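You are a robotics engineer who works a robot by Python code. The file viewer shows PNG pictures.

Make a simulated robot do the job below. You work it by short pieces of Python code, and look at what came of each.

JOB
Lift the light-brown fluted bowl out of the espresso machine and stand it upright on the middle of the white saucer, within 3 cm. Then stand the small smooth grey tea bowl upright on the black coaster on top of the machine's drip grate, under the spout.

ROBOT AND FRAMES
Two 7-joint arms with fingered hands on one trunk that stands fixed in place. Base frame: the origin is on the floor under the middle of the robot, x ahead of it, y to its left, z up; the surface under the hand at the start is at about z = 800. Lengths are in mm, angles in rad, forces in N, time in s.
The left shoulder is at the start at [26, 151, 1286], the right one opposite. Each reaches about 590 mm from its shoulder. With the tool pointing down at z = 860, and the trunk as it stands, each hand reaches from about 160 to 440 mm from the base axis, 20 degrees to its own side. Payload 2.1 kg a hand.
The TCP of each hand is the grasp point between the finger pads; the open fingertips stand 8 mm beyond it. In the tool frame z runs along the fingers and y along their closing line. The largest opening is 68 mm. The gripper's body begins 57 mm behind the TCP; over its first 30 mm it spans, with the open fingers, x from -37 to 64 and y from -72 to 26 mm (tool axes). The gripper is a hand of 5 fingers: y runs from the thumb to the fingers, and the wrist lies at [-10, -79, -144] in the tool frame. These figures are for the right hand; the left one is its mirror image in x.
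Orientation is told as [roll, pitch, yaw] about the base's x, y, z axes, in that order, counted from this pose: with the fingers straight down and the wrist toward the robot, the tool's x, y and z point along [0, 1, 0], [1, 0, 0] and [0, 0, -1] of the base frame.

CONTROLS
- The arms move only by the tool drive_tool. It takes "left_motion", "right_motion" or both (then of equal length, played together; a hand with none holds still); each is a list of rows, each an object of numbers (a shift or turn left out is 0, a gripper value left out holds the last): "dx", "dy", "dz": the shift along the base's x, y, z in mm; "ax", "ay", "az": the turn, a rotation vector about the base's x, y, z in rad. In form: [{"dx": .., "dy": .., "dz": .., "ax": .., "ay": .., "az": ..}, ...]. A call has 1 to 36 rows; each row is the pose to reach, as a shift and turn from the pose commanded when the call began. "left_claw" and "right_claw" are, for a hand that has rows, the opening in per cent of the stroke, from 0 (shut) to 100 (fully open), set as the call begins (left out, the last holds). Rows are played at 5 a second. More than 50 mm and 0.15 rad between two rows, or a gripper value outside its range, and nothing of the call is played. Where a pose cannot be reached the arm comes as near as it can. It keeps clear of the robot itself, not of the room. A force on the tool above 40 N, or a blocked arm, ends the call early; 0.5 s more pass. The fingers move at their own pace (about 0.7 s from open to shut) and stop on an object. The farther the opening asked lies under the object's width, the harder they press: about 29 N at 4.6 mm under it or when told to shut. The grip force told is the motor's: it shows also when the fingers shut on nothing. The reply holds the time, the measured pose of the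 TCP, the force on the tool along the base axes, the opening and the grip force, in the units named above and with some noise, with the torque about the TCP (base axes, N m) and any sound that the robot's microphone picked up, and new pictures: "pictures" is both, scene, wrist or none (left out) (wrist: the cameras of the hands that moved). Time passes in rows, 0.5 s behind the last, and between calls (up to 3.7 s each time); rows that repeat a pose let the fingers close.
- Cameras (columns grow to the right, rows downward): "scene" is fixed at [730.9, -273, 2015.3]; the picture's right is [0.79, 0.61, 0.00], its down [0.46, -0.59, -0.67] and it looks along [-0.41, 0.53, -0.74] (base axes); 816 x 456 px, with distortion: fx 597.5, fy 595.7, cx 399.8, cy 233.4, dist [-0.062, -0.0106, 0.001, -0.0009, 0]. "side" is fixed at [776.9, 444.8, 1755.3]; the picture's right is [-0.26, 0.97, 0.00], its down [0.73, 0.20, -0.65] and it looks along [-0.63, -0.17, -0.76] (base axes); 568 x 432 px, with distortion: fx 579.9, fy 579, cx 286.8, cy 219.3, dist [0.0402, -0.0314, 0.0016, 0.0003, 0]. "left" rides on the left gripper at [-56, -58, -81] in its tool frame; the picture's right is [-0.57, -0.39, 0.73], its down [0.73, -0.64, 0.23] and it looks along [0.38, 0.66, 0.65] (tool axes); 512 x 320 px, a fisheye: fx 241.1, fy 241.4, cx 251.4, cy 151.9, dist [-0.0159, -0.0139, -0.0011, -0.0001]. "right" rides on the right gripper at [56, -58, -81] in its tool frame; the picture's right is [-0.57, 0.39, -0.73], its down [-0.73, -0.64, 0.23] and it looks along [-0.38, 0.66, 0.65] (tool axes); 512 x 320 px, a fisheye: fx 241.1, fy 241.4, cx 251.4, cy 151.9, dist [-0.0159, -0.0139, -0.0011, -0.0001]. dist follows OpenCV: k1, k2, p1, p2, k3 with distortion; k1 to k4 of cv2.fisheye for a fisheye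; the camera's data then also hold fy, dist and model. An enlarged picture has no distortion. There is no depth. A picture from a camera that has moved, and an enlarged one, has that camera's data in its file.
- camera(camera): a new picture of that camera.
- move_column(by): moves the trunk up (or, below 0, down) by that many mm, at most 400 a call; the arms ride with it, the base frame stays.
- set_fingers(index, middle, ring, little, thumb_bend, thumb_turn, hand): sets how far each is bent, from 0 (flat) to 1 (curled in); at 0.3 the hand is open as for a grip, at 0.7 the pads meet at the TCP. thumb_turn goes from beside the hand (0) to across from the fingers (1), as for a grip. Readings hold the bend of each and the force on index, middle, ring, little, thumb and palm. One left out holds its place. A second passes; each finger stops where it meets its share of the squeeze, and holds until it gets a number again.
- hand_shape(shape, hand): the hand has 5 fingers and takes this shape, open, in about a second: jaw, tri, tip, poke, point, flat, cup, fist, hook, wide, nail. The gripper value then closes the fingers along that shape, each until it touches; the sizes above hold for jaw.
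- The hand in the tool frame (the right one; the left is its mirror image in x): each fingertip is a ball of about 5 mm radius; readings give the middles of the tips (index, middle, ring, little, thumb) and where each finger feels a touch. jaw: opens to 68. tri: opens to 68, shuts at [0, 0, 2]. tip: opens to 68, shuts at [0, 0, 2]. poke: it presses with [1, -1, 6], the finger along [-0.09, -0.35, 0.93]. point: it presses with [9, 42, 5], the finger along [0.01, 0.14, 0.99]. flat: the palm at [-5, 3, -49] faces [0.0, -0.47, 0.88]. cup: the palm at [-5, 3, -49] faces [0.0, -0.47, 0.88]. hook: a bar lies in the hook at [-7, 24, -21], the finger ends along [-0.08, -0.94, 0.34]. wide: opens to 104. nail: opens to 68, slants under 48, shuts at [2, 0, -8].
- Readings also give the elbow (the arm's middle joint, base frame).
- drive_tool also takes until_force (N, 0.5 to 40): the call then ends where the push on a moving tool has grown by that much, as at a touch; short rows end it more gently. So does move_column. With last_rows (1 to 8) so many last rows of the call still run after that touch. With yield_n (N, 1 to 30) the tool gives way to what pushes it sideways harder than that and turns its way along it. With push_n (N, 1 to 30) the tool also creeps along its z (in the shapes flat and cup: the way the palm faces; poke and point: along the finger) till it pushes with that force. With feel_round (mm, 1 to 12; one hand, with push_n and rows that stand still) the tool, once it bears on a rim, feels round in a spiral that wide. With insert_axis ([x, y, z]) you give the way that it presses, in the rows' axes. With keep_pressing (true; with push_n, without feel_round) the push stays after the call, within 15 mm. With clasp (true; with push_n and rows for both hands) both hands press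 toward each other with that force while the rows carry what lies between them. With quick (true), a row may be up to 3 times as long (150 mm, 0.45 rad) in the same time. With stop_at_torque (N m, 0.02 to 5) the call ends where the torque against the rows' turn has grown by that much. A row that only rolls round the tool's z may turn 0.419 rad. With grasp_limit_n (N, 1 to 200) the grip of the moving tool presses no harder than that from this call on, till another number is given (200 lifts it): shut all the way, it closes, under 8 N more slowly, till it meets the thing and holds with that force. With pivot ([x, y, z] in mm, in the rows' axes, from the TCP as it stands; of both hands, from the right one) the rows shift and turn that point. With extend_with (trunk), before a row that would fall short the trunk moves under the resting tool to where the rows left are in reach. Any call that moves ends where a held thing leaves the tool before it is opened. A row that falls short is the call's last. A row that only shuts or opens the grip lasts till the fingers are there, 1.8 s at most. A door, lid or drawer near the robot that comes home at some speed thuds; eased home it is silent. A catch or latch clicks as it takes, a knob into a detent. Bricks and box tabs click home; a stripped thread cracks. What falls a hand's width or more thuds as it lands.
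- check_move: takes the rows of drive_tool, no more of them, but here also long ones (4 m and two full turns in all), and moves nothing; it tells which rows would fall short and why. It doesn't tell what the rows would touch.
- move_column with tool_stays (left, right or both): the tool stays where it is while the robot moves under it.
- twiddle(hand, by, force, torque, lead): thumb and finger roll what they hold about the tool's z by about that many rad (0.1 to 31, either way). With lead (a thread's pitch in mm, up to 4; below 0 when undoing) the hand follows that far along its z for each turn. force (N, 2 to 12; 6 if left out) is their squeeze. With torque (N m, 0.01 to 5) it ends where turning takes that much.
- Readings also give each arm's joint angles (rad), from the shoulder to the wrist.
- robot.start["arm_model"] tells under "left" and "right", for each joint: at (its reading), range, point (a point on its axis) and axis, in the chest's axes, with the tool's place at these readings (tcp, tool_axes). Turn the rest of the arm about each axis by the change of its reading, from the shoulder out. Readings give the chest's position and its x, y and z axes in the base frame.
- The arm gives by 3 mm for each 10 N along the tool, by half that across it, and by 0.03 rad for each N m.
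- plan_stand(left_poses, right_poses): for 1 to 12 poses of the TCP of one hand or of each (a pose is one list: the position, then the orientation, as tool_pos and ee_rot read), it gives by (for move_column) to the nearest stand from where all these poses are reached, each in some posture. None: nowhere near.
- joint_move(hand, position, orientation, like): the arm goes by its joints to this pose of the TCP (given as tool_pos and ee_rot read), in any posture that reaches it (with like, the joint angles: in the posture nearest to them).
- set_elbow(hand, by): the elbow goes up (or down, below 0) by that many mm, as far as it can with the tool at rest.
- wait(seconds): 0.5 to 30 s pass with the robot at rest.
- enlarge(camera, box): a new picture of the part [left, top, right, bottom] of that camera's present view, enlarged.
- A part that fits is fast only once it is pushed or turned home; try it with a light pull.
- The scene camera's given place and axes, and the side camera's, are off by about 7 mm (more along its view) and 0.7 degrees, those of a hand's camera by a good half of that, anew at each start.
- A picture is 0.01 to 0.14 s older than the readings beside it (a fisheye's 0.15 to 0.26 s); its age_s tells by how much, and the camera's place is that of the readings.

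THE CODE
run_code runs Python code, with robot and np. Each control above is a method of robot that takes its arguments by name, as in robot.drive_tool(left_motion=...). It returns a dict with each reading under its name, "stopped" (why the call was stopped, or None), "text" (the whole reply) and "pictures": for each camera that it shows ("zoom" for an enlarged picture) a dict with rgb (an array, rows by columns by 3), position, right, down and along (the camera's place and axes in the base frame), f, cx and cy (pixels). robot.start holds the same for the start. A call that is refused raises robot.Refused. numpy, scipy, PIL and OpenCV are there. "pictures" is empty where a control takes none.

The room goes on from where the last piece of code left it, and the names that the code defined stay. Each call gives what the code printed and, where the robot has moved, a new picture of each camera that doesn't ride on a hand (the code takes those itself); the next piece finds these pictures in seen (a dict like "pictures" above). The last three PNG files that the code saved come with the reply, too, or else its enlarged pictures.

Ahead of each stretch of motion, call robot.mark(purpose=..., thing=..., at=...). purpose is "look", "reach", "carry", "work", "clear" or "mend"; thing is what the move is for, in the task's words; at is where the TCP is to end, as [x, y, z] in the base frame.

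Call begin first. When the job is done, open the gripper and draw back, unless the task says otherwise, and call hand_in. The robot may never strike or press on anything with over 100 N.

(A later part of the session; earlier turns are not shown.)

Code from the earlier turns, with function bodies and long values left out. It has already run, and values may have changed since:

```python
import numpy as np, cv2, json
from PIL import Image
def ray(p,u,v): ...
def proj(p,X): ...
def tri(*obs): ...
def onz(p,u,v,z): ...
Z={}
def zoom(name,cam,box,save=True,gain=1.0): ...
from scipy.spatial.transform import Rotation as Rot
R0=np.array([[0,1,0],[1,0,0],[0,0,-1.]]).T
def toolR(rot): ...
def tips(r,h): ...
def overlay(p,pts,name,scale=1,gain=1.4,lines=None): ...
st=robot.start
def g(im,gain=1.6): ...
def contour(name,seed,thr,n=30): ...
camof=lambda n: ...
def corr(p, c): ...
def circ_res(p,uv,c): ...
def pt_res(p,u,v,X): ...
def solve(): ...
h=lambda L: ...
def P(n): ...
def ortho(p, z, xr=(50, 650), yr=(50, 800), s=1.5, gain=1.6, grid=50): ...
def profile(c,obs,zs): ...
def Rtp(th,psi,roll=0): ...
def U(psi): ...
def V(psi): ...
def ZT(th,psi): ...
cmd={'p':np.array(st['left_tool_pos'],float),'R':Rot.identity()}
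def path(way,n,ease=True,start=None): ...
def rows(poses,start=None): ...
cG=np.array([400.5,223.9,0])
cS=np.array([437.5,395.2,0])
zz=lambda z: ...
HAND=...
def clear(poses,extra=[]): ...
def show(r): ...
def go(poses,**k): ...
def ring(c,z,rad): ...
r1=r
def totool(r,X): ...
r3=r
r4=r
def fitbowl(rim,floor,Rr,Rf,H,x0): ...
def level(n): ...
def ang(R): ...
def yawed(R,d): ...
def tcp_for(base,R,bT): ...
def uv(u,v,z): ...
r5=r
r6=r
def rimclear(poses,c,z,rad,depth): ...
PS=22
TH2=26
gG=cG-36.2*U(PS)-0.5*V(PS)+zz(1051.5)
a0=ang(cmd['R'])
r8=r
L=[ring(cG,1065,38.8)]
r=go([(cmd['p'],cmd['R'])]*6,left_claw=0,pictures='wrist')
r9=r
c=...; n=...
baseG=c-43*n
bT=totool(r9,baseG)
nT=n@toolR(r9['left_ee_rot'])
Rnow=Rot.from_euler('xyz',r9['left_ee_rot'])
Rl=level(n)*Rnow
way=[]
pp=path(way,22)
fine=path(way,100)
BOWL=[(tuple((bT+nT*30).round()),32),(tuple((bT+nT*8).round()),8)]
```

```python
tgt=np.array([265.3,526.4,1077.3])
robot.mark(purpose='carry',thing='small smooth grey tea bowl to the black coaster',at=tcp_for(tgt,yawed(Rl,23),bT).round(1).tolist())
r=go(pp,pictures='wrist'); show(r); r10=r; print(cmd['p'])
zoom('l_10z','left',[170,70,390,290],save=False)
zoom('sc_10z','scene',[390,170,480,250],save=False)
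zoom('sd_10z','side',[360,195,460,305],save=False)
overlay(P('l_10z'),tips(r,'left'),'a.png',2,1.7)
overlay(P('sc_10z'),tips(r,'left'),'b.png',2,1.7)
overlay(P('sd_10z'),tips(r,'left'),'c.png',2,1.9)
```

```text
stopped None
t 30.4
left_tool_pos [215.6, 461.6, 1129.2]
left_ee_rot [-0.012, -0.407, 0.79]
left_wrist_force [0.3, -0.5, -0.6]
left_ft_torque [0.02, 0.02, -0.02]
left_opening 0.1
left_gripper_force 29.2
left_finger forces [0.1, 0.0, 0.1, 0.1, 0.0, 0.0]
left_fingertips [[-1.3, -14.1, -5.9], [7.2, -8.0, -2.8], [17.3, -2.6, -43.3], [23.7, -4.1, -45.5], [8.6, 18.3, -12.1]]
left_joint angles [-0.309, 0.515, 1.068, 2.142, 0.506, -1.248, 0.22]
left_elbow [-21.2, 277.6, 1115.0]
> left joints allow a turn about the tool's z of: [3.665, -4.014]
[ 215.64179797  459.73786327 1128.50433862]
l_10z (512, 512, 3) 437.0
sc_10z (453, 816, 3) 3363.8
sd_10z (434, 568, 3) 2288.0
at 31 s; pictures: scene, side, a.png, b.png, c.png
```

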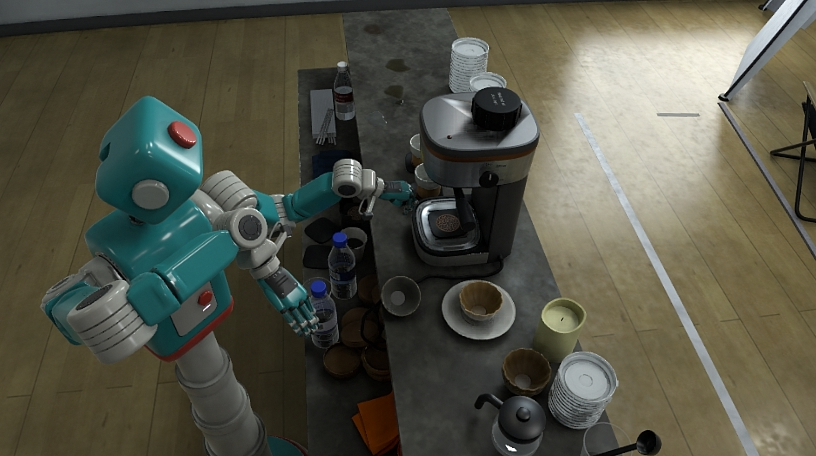

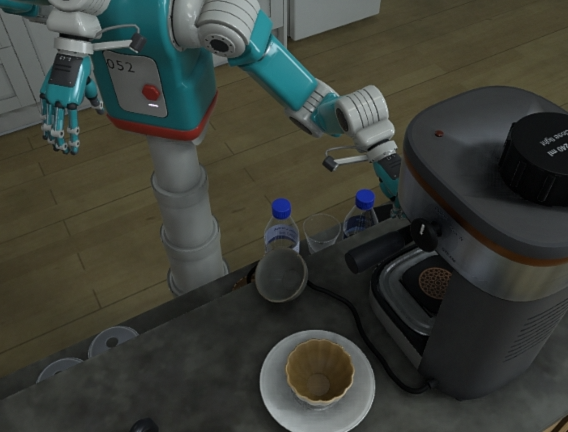

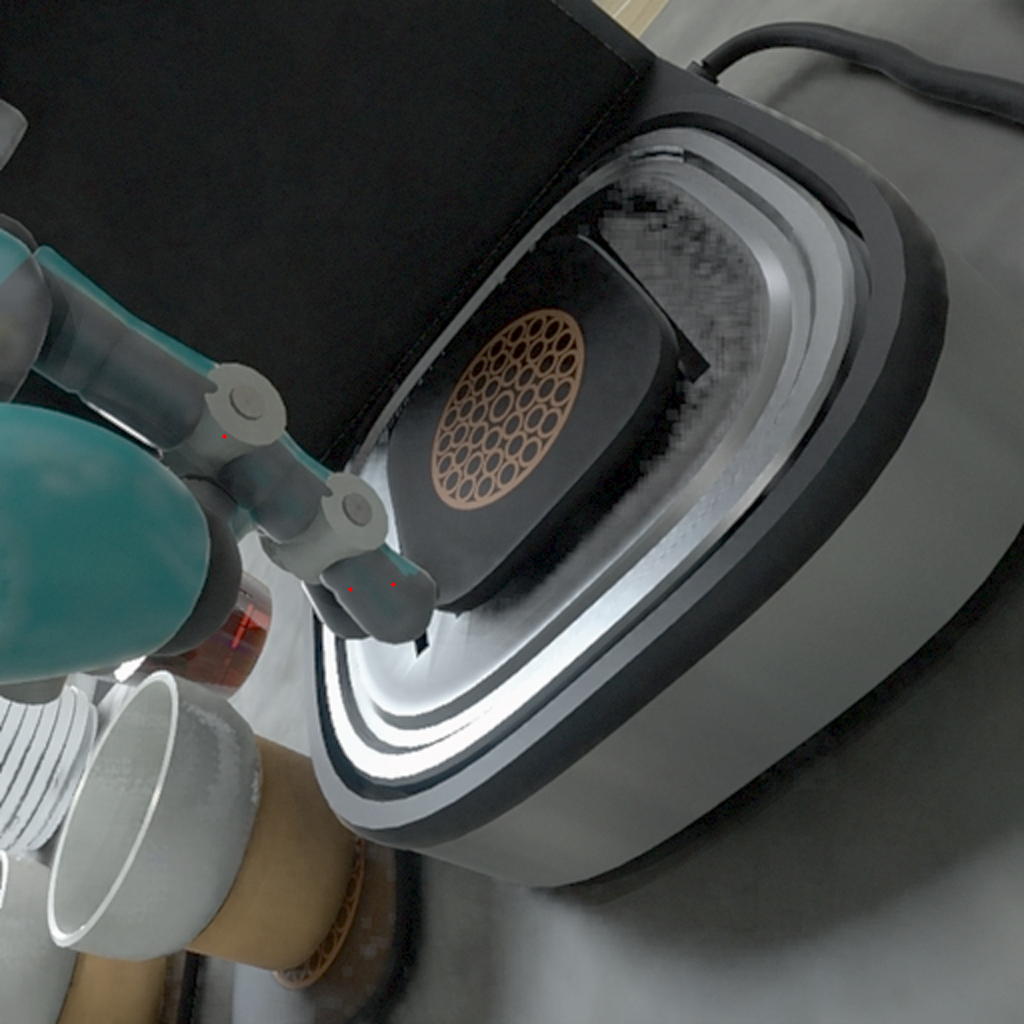

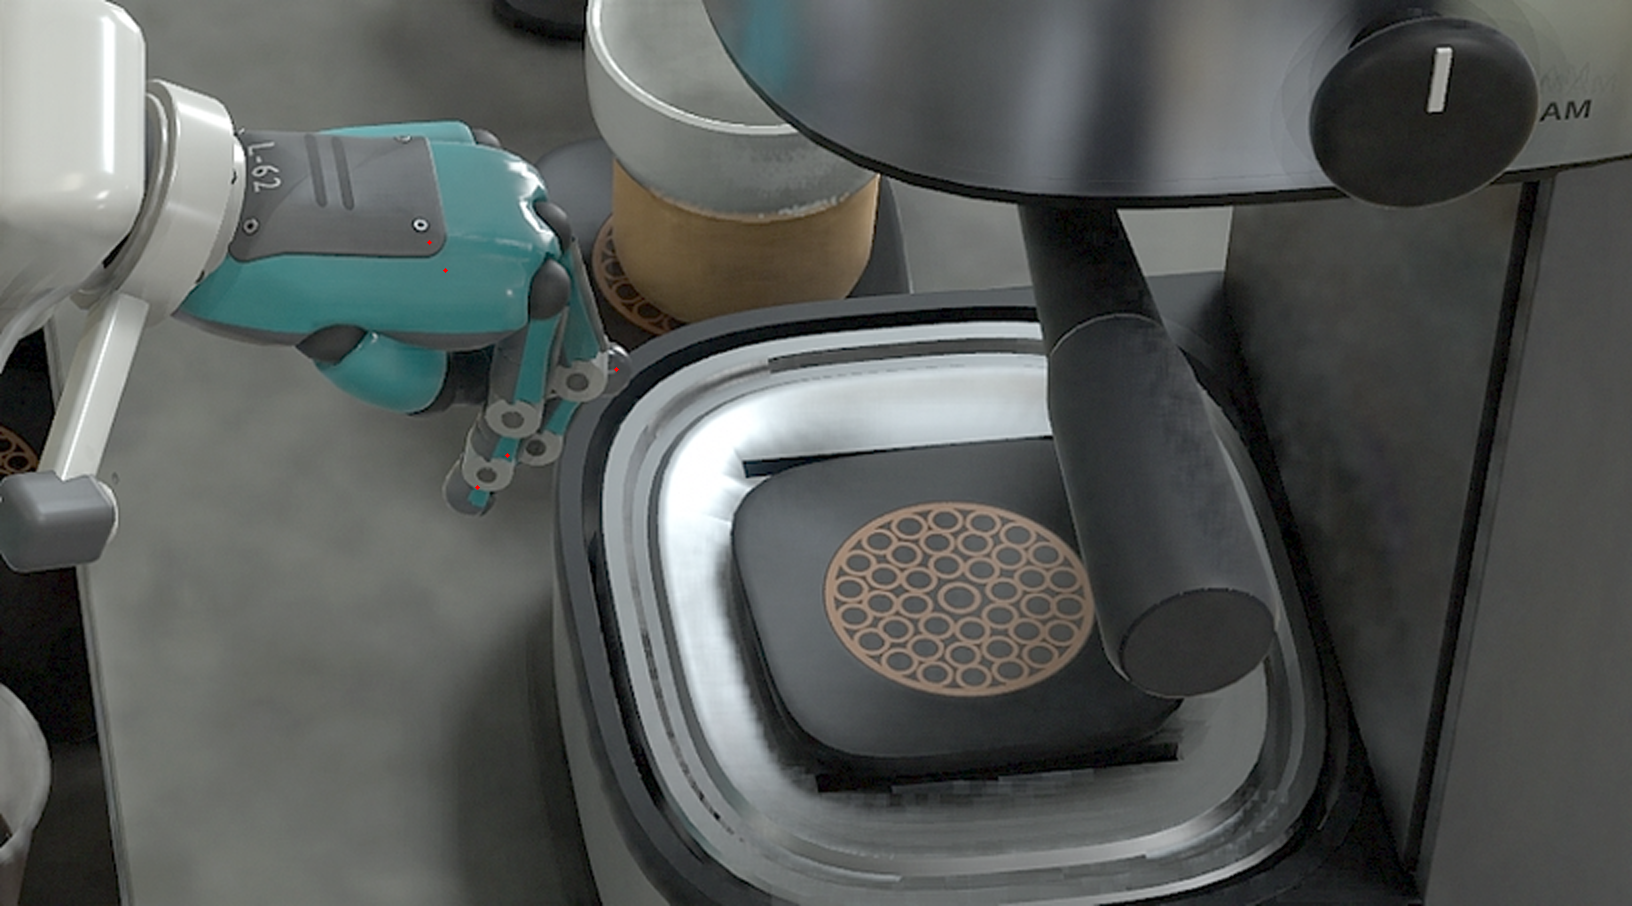

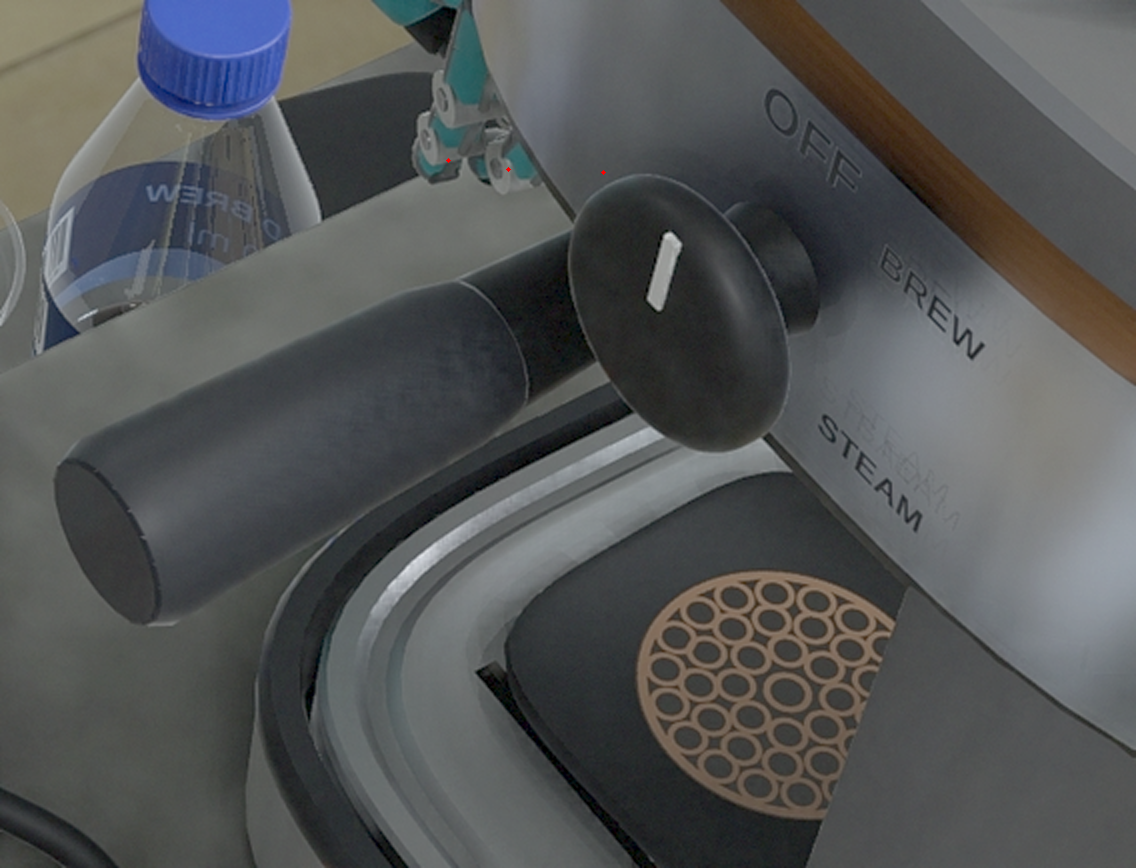

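```python
print(r10['text'])
zoom('sc_11z','scene',[365,265,440,330],save=False)
zoom('sd_11z','side',[235,235,325,315],save=False)
zoom('r_11z','right',[0,40,110,160],save=False)
overlay(P('sc_11z'),None,'a.png',2,1.7)
overlay(P('sd_11z'),None,'b.png',2,1.9)
overlay(P('r_11z'),None,'c.png',2,1.7)
```

```text
t: 30.4
left_tool_pos: [215.6, 461.6, 1129.2]
left_ee_rot: [-0.012, -0.407, 0.79]
left_wrist_force: [0.3, -0.5, -0.6]
left_ft_torque: [0.02, 0.02, -0.02]
left_opening: 0.1
left_gripper_force: 29.2
left_shape: tri
left_bend: [0.79, 0.77, 1.0, 1.0, 0.85, 1.0]
left_finger forces: [0.1, 0.0, 0.1, 0.1, 0.0, 0.0]
left_fingertips: [[-1.3, -14.1, -5.9], [7.2, -8.0, -2.8], [17.3, -2.6, -43.3], [23.7, -4.1, -45.5], [8.6, 18.3, -12.1]]
left_joint angles: [-0.309, 0.515, 1.068, 2.142, 0.506, -1.248, 0.22]
left_elbow: [-21.2, 277.6, 1115.0]
right_tool_pos: [295.9, 55.6, 1273.8]
right_ee_rot: [-0.004, 0.001, 0.002]
right_wrist_force: [-0.2, 0.5, -0.7]
right_ft_torque: [0.03, 0.0, 0.02]
right_opening: 67.9
right_gripper_force: 0.0
right_shape: jaw
right_bend: [0.3, 0.3, 0.3, 0.3, 0.3, 0.97]
right_finger forces: [0.0, 0.0, 0.0, 0.0, 0.1, 0.0]
right_fingertips: [[4.0, 38.3, 1.8], [-7.0, 39.6, 2.5], [-18.5, 39.5, 0.1], [-28.4, 36.5, -11.6], [-0.2, -39.7, 0.5]]
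right_joint angles: [2.225, 0.154, -1.581, 1.803, -1.592, 1.562, -1.492]
right_elbow: [201.9, -156.6, 1416.2]
left joints allow a turn about the tool's z of: [3.665, -4.014]
trunk travel left (down, up): [-525.0, 378.0]
chest position: [9.4, 2.2, 1287.1]
chest axes: [[0.9996, -0.0001, -0.0294], [0.0, 1.0, -0.002], [0.0294, 0.002, 0.9996]]
sc_11z (453, 816, 3) 4136.3
sd_11z (434, 568, 3) 3146.7
r_11z (512, 512, 3) 232.2
at 31 s; pictures: a.png, b.png, c.png
```

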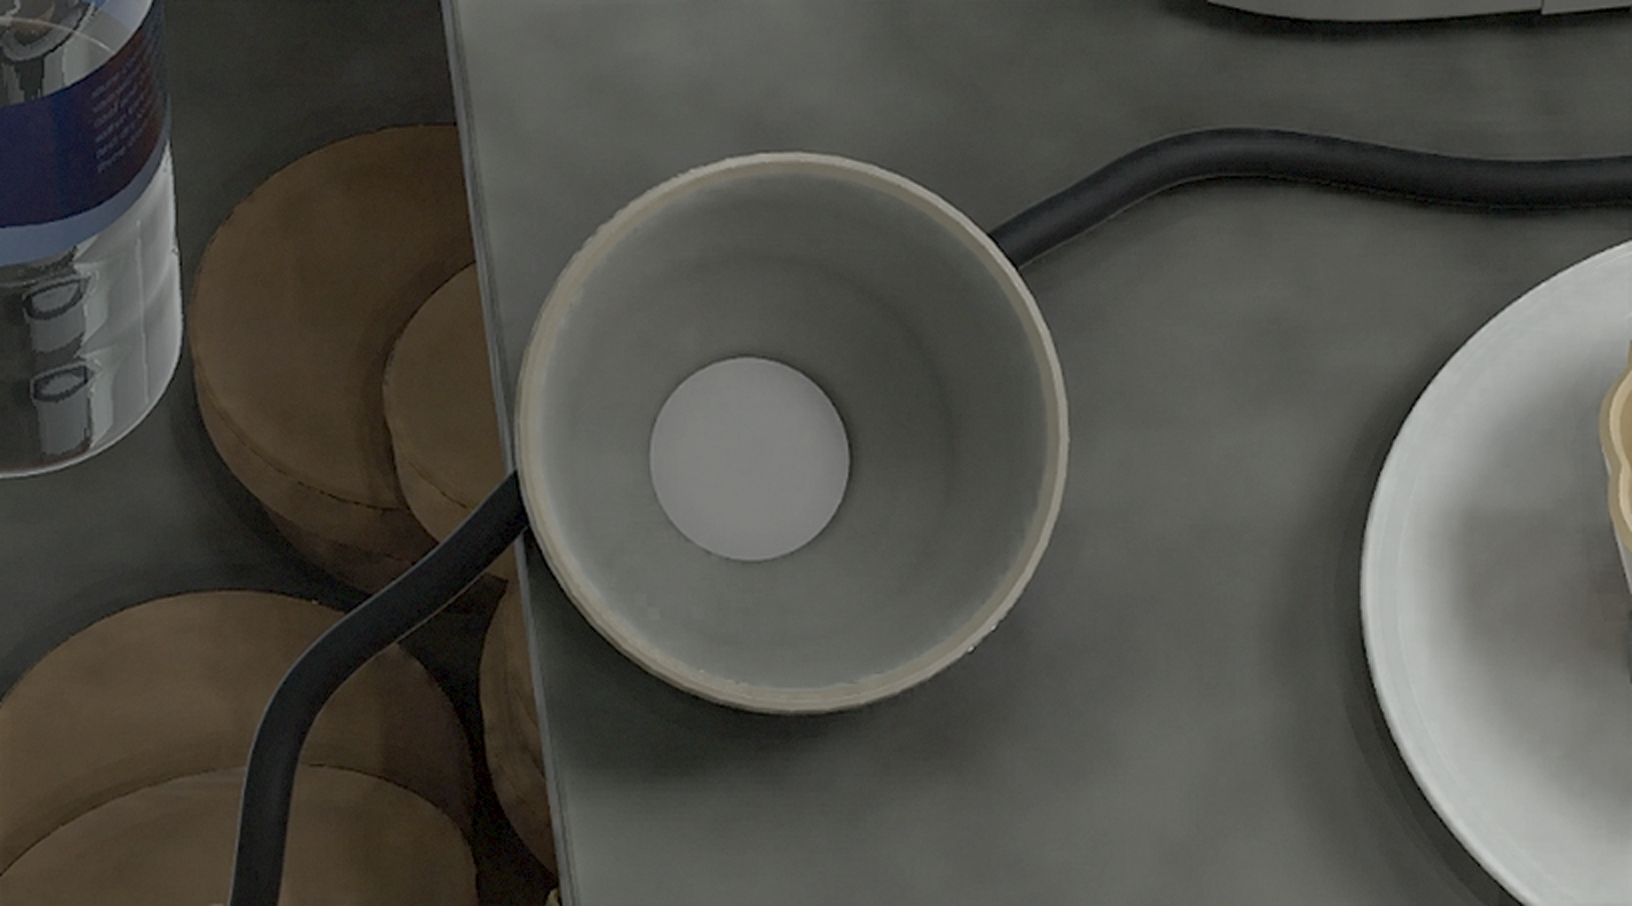

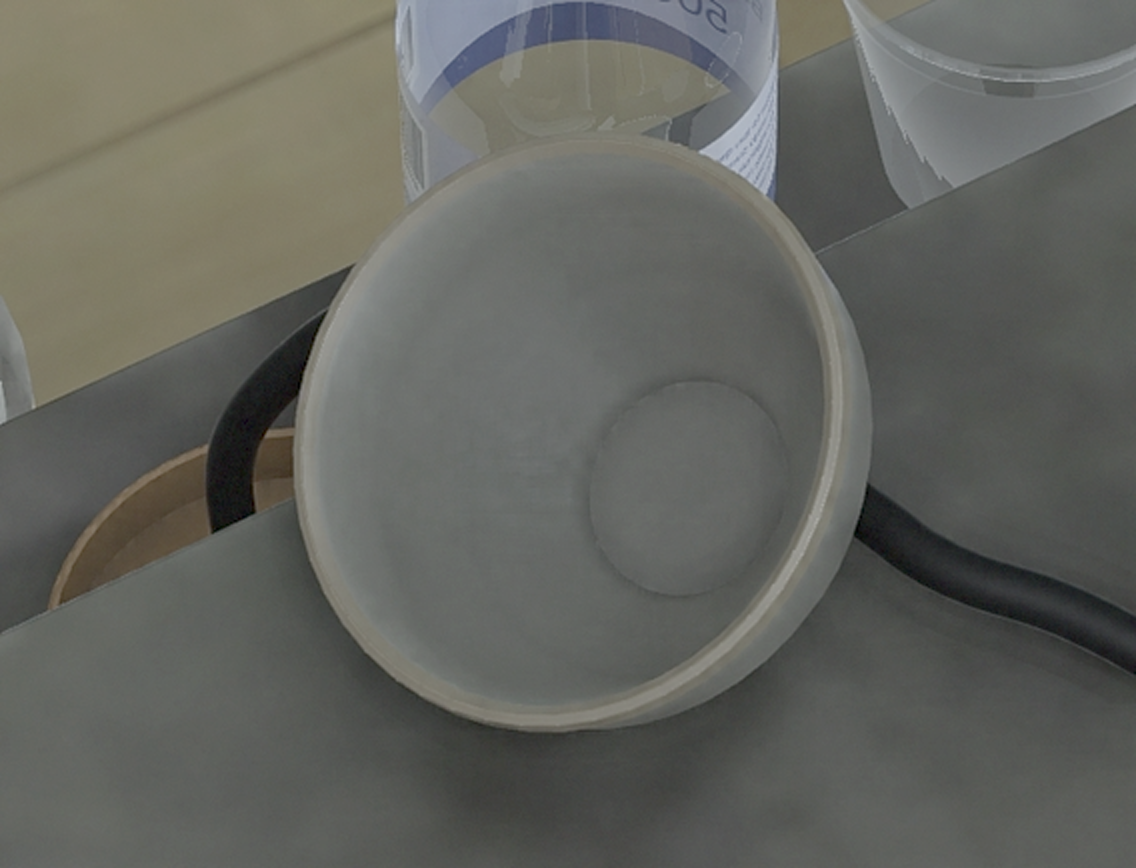

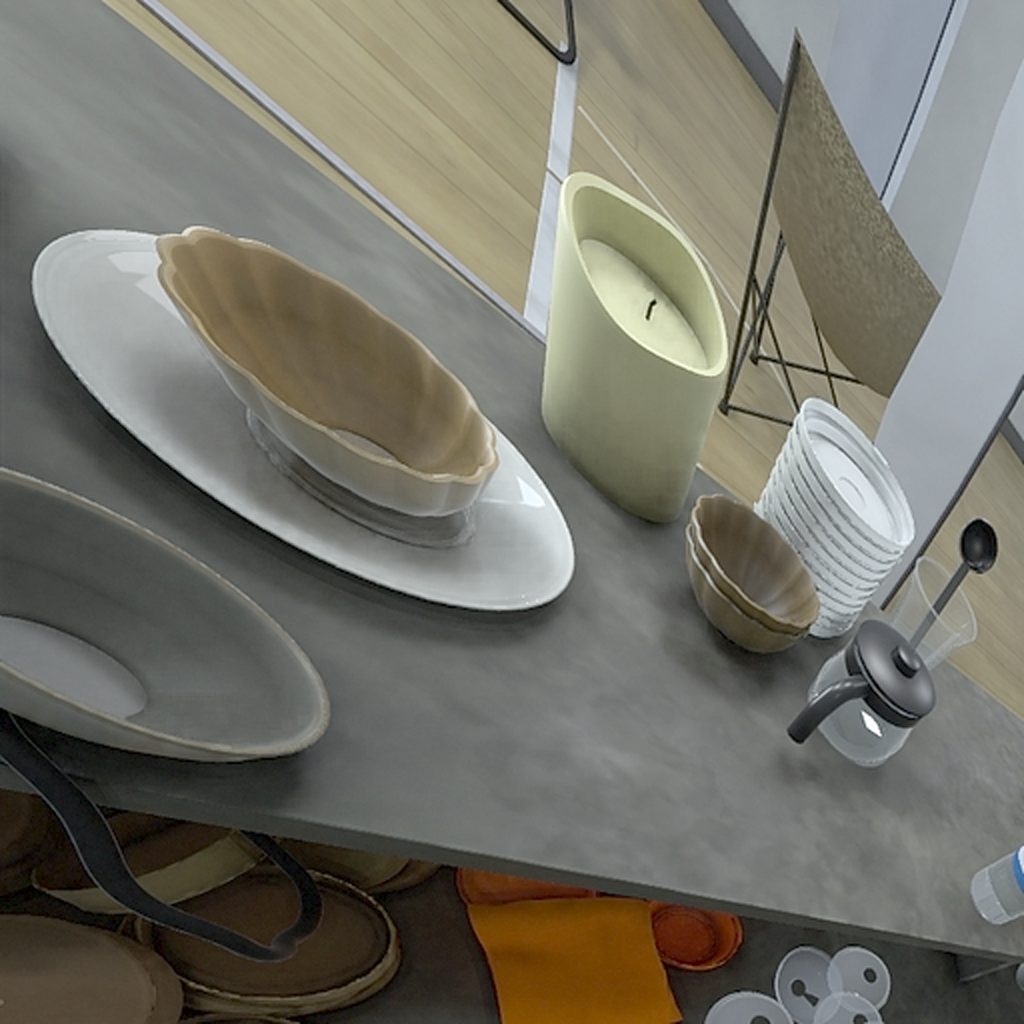

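```python
c,n=fitbowl({'sc_11z':h([(525,440),(560,295),(660,190),(790,160),(920,193),(1020,290),(1060,430),(1025,570),(930,668),(800,703),(660,668),(560,570)]),
 'sd_11z':h([(303,470),(340,310),(450,180),(600,142),(730,180),(810,280),(833,430),(790,580),(690,680),(560,722),(420,685),(330,590)])},
 {'sc_11z':h([(650,460),(680,385),(750,357),(820,387),(850,458),(820,532),(750,561),(680,532)]),'sd_11z':h([(589,490),(620,412),(695,381),(765,408),(790,480),(755,570),(685,596),(615,565)])},38.8,15.1,39.4,[310,310,1060])
print('base',c-43*n)
zoom('sc_12z','scene',[365,265,440,330],save=False)
zoom('sd_12z','side',[235,235,325,315],save=False)
print(np.abs(Z['sc_12z']['rgb'].astype(int)-Z['sc_11z']['rgb']).mean())
overlay(P('sc_12z'),None,'a.png',1,1.7)
overlay(P('sd_12z'),None,'b.png',1,1.9)
```

```text
rim centre [ 305.8  307.8 1067.3] axis [ 0.438 -0.307  0.845] tilt 32.3 rms 0.35
base [ 286.93882384  320.96831693 1030.97950234]
sc_12z (453, 816, 3) 4136.3
sd_12z (434, 568, 3) 3146.7
0.8391749267771862
at 31 s; pictures: a.png, b.png
```

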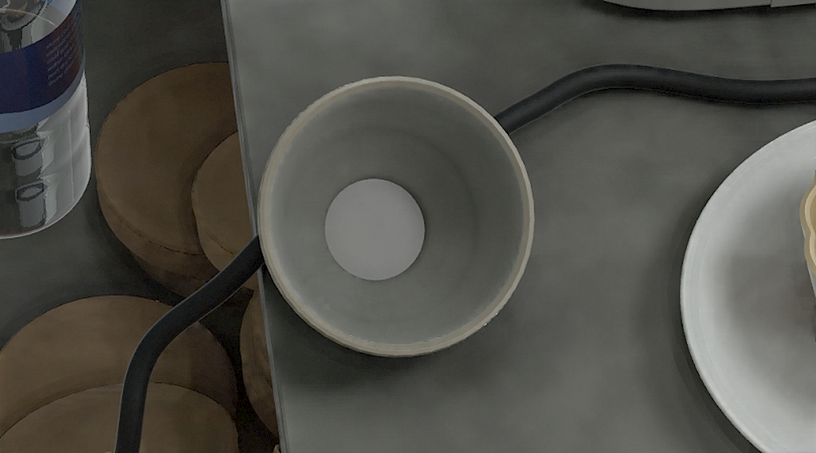

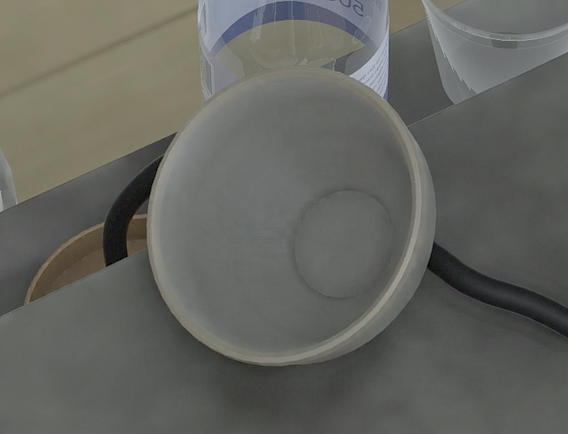

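```python
cB,nB=c.copy(),n.copy()
RB=level(nB).inv()
def bowlclear(poses,c,n,rad=38.8,depth=25):
    best=(1e9,)
    for i,(p,R) in enumerate(poses):
        M=R.as_matrix()@R0
        for q,rr in HAND:
            X=p+M@np.array(q,float)-c; z=X@n; r_=np.linalg.norm(X-z*n)
            a=np.array([rad,0]);b=np.array([rad-0.33*depth,-depth]);w=np.array([r_,z])
            t=np.clip((w-a)@(b-a)/((b-a)@(b-a)),0,1); d=np.linalg.norm(w-a-t*(b-a))-rr-2
            if d<best[0]: best=(round(d,1),i,q)
    return best
# wall profile of the grey bowl from the low wrist view
for o in profile(cG[:2],{'l_8z':h([(460,135),(490,165),(520,198),(545,245),(570,290),(581,335),(577,390),(560,445),(525,505)])},range(1065,1019,-4)): print(o)
for ps in (20,30,40,50):
    Rg=RB*Rtp(26,ps); g_=cB+RB.apply(-36.0*U(ps)-0.3*V(ps)+zz(-14.5)); M=Rg.as_matrix()@R0
    print(ps,g_.round(1),np.round(ang(Rg),2),'wrist',(g_+M@[10,-79,-144]).round(),'cam',(g_+M@[-56,-58,-81]).round(),'thumb',(g_+M@[0,-20,3]).round())
    print(robot.check_move(left_motion=rows([(g_-30*M[:,2]+zz(20),Rg),(g_,Rg)]))['text'].split('\n')[0])
```

```text
(1065, [42.3])
(1061, [40.6])
(1057, [40.0])
(1053, [39.9])
(1049, [38.1])
(1045, [37.0])
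(1041, [34.5])
(1037, [33.6])
(1033, [31.0])
(1029, [27.4])
(1025, [21.4])
(1021, [15.0])
20 [ 268.3  297.8 1066. ] [ 5.45 12.69  0.46] wrist [ 191.  225. 1192.] cam [ 226.  200. 1108.] thumb [ 249.  295. 1061.]
every row is in reach
30 [ 270.3  292.6 1063. ] [ 9.64 20.7   0.51] wrist [ 199.  199. 1178.] cam [ 241.  187. 1096.] thumb [ 252.  287. 1057.]
every row is in reach
40 [ 273.2  288.  1059.9] [14.26 28.59  0.56] wrist [ 211.  176. 1164.] cam [ 259.  177. 1083.] thumb [ 256.  280. 1052.]
every row is in reach
50 [ 276.9  284.2 1056.6] [19.2  36.43  0.6 ] wrist [ 227.  157. 1148.] cam [ 278.  171. 1071.] thumb [ 261.  275. 1048.]
every row is in reach
at 31 s; pictures: scene, side
```

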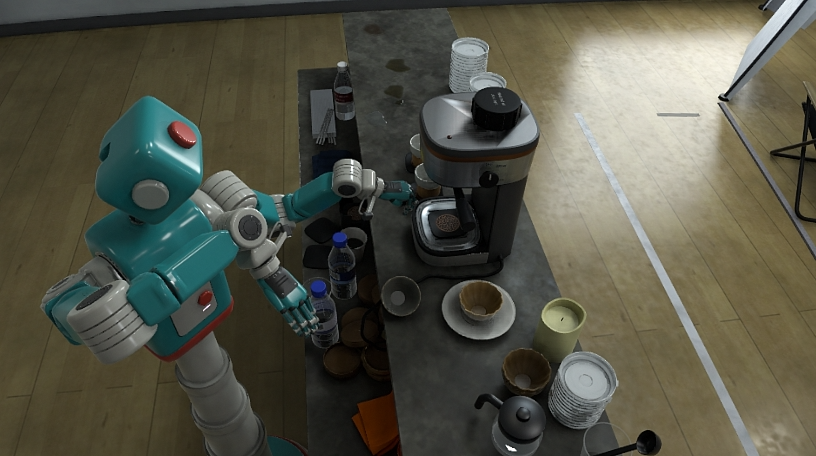

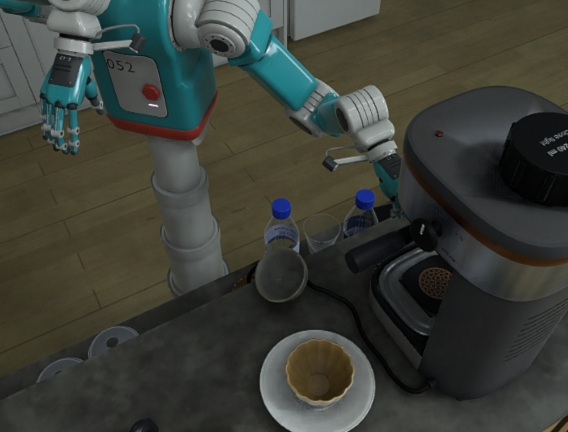

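```python
Rg=RB*Rtp(27,30); gB=cB+RB.apply(-36.2*U(30)-0.3*V(30)+zz(-14.5)); Mg=Rg.as_matrix()@R0
preB=gB+RB.apply(-8*U(30)+zz(28))
cmd['p']=np.array(r10['left_tool_pos'],float)
way=[(np.array([236,372,1130.]),(17,33,0.24)),(preB+np.array([-2,18,20.]),(11.5,22.5,0.47)),(preB,ang(Rg))]
pp=path(way,15); fine=path(way+[(gB,ang(Rg))],120)
print(gB,preB,bowlclear(fine,cB,nB),bowlclear(pp,cB,nB),clear(fine))
print(robot.check_move(left_motion=rows(pp))['text'])
robot.mark(purpose='mend',thing='small smooth grey tea bowl that slipped',at=gB.round(1).tolist())
r=go(pp+[pp[-1]],left_claw=45,grasp_limit_n=12,pictures='wrist'); show(r); r12=r
def ring3(c,n,rad):
    e1=np.cross(n,[1,0,0]); e1/=np.linalg.norm(e1); e2=np.cross(n,e1); t=np.linspace(0,2*np.pi,60)
    return c+rad*(np.outer(np.cos(t),e1)+np.outer(np.sin(t),e2))
L=[ring3(cB,nB,38.8)]
zoom('l_12z','left',[170,70,390,290],save=False)
zoom('sc_12z','scene',[345,250,440,330],save=False)
zoom('sd_12z','side',[215,200,325,315],save=False)
overlay(P('l_12z'),tips(r,'left'),'a.png',2,1.7,L)
overlay(P('sc_12z'),tips(r,'left'),'b.png',1,1.7,L)
overlay(P('sd_12z'),tips(r,'left'),'c.png',1,1.9,L)
```

```text
[ 270.12478819  292.51927222 1063.08433158] [ 275.88741913  279.61894639 1088.54751438] (np.float64(5.8), 119, (18, 17, -24)) (np.float64(13.8), 13, (0, -20, 3)) {'head': (np.float64(50.8), (10, -5, -70)), 'tray': (np.float64(42.7), (0, -20, 3)), 'column': (np.float64(115.4), (6, 38, -25)), 'handle': (np.float64(57.6), (6, 38, -25)), 'porta': (np.float64(32.3), (6, 38, -25)), 'spout': (np.float64(47.6), (6, 38, -25))}
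every row is in reach
left fingertips at the last pose, as now bent (base frame): [[263.0, 271.0, 1089.0], [265.0, 279.0, 1093.0], [267.0, 269.0, 1132.0], [264.0, 272.0, 1138.0], [290.0, 286.0, 1106.0]]
stopped None
t 34.0
left_tool_pos [275.8, 278.3, 1088.4]
left_ee_rot [0.518, -0.183, 0.348]
left_wrist_force [-0.2, -0.3, -0.2]
left_ft_torque [-0.02, -0.03, -0.01]
left_opening 30.5
left_gripper_force 0.0
left_finger forces [0.1, 0.0, 0.1, 0.1, 0.0, 0.0]
left_fingertips [[-6.0, 19.5, 1.7], [5.2, 18.8, 3.5], [16.9, -3.9, -35.6], [23.8, -4.7, -40.6], [0.2, -19.5, 2.4]]
left_joint angles [0.007, 0.689, -0.152, 2.433, -0.215, -1.857, 0.476]
left_elbow [48.4, 287.1, 1117.6]
> left joints allow a turn about the tool's z of: [4.538, -3.665]
l_12z (512, 512, 3) 437.0
sc_12z (453, 816, 3) 3363.8
sd_12z (434, 568, 3) 2186.9
at 34 s; pictures: scene, side, a.png, b.png, c.png
```

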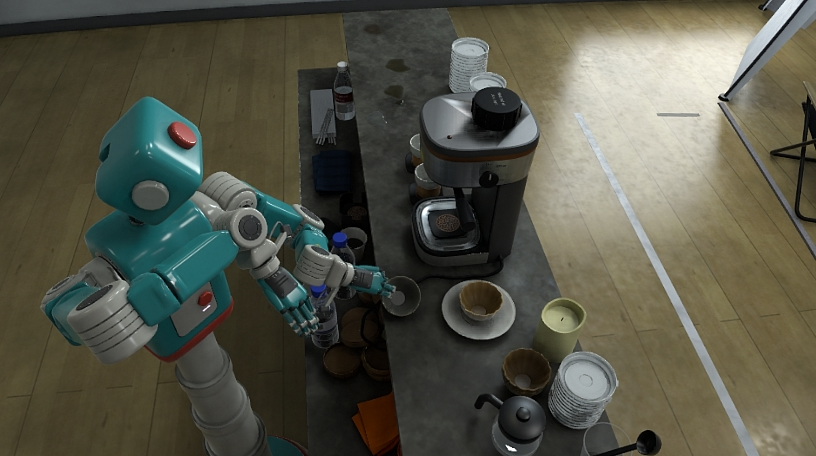

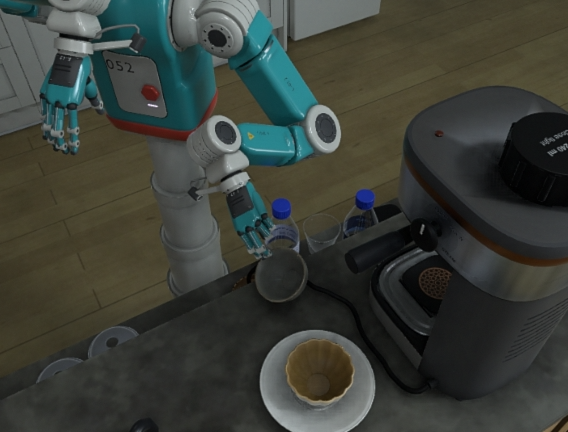

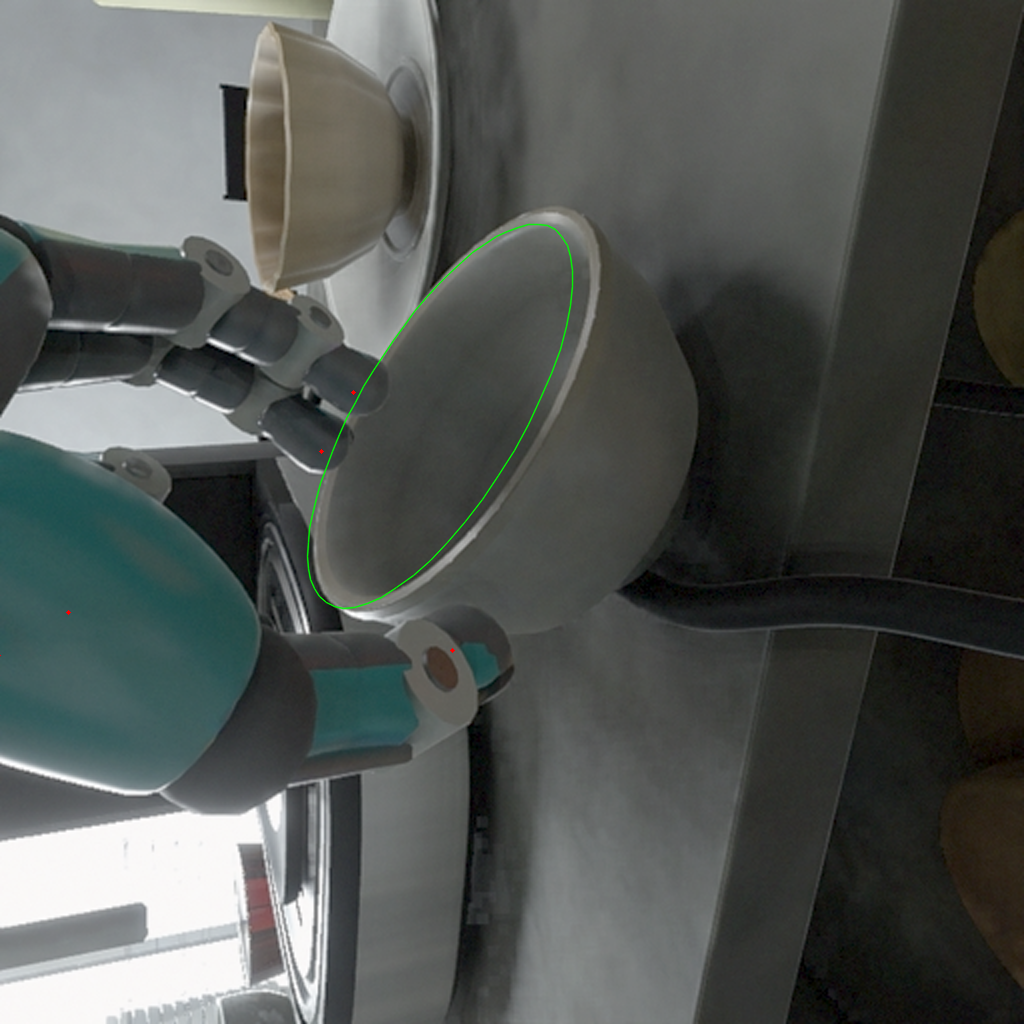

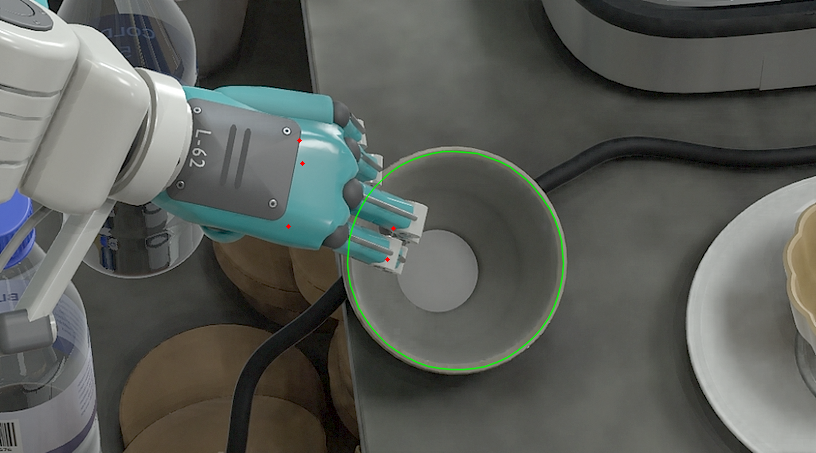

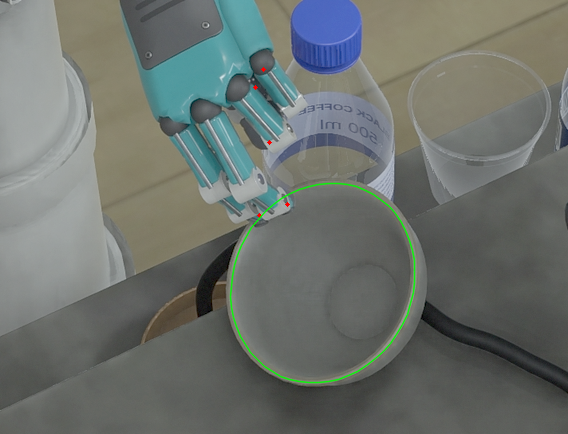

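```python
for nm,rr in [('l_f',st),('l_1z',r1),('l_3z',r3),('l_4z',r4),('l_5z',r5),('l_6z',r6),('l_8z',r8),('l_9z',r9),('l_10z',r10),('l_12z',r12)]:
    p=P(nm); M=toolR(rr['left_ee_rot']); print(nm,totool(rr,p['position']).round(1),(p['along']@M).round(4),(p['right']@M).round(4))
rimL=h([(313,540),(335,455),(385,365),(440,285),(500,230),(550,213),(585,228),(596,275),(580,350),(535,445),(470,535),(410,590),(350,610),(320,590)])
c2,n2=fitbowl({'l_12z':rimL},{},38.8,15.1,39.4,cB)
c3,n3=fitbowl({'l_12z':rimL,'sc_11z':h([(525,440),(560,295),(660,190),(790,160),(920,193),(1020,290),(1060,430),(1025,570),(930,668),(800,703),(660,668),(560,570)]),
 'sd_11z':h([(303,470),(340,310),(450,180),(600,142),(730,180),(810,280),(833,430),(790,580),(690,680),(560,722),(420,685),(330,590)])},{},38.8,15.1,39.4,cB)
print(cB,nB)
```

```text
l_f [-55.7 -61.  -80. ] [0.3743 0.6698 0.6413] [-0.5711 -0.3783  0.7285]
l_1z [-57.1 -59.6 -80.1] [0.3739 0.6679 0.6436] [-0.5717 -0.3804  0.7269]
l_3z [-56.  -61.2 -81.8] [0.3755 0.6661 0.6442] [-0.5701 -0.382   0.7273]
l_4z [-56.9 -62.8 -79.9] [0.3772 0.6674 0.6422] [-0.5695 -0.3797  0.729 ]
l_5z [-58.  -60.5 -81.9] [0.3761 0.6674 0.6427] [-0.5711 -0.3791  0.728 ]
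l_6z [-55.  -61.5 -80.8] [0.3763 0.6677 0.6423] [-0.5697 -0.3799  0.7288]
l_8z [-55.2 -62.2 -80.6] [0.3766 0.6672 0.6426] [-0.5706 -0.3795  0.7283]
l_9z [-55.  -62.4 -80.5] [0.3746 0.6692 0.6417] [-0.5701 -0.3797  0.7286]
l_10z [-55.6 -62.6 -79.9] [0.3763 0.6677 0.6423] [-0.5693 -0.3803  0.7288]
l_12z [-57.8 -62.2 -81.1] [0.3762 0.6689 0.6412] [-0.5686 -0.3795  0.7298]
rim centre [ 303.4  301.2 1067.3] axis [ 0.443 -0.306  0.842] tilt 32.6 rms 0.25
rim centre [ 305.2  307.6 1066. ] axis [ 0.428 -0.315  0.847] tilt 32.1 rms 0.76
[ 305.77011151  307.76157308 1067.31081833] [ 0.43793692 -0.30713358  0.84491433]
at 34 s; pictures: none, as the robot has not moved
```

```python
cB=np.array([305.5,307.6,1066.8])
gB=cB+RB.apply(-35.8*U(30)-0.3*V(30)+zz(-14.5))
cmd['p']=0.5*(cmd['p']+np.array(r12['left_tool_pos']))
pp=path([(gB,ang(Rg))],6)
r=go(pp+[pp[-1]],until_force=4,pictures='wrist'); show(r); r13=r; print(gB)
zoom('l_13z','left',[170,70,390,290],save=False)
zoom('sc_13z','scene',[355,260,435,330],save=False)
zoom('sd_13z','side',[225,215,325,315],save=False)
overlay(P('l_13z'),tips(r,'left'),'a.png',2,1.7,L)
overlay(P('sc_13z'),tips(r,'left'),'b.png',1,1.7,L)
overlay(P('sd_13z'),tips(r,'left'),'c.png',2,1.9,L)
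```

```text
stopped None
t 35.7
left_tool_pos [269.8, 290.8, 1061.9]
left_ee_rot [0.518, -0.183, 0.348]
left_wrist_force [-0.5, 1.1, 0.0]
left_ft_torque [-0.01, -0.01, 0.0]
left_opening 30.5
left_gripper_force 0.0
left_finger forces [0.1, 0.1, 0.0, 0.0, 0.0, 0.1]
left_fingertips [[-6.0, 19.5, 1.7], [5.2, 18.8, 3.5], [16.9, -3.9, -35.6], [23.8, -4.7, -40.6], [0.2, -19.5, 2.4]]
left_joint angles [-0.143, 0.709, -0.093, 2.381, -0.225, -1.698, 0.545]
left_elbow [20.3, 290.3, 1115.4]
> left joints allow a turn about the tool's z of: [4.538, -3.665]
[ 270.17965683  292.57272842 1062.48323416]
l_13z (512, 512, 3) 437.0
sc_13z (453, 816, 3) 3843.7
sd_13z (434, 568, 3) 2516.9
at 36 s; pictures: scene, side, a.png, b.png, c.png
```

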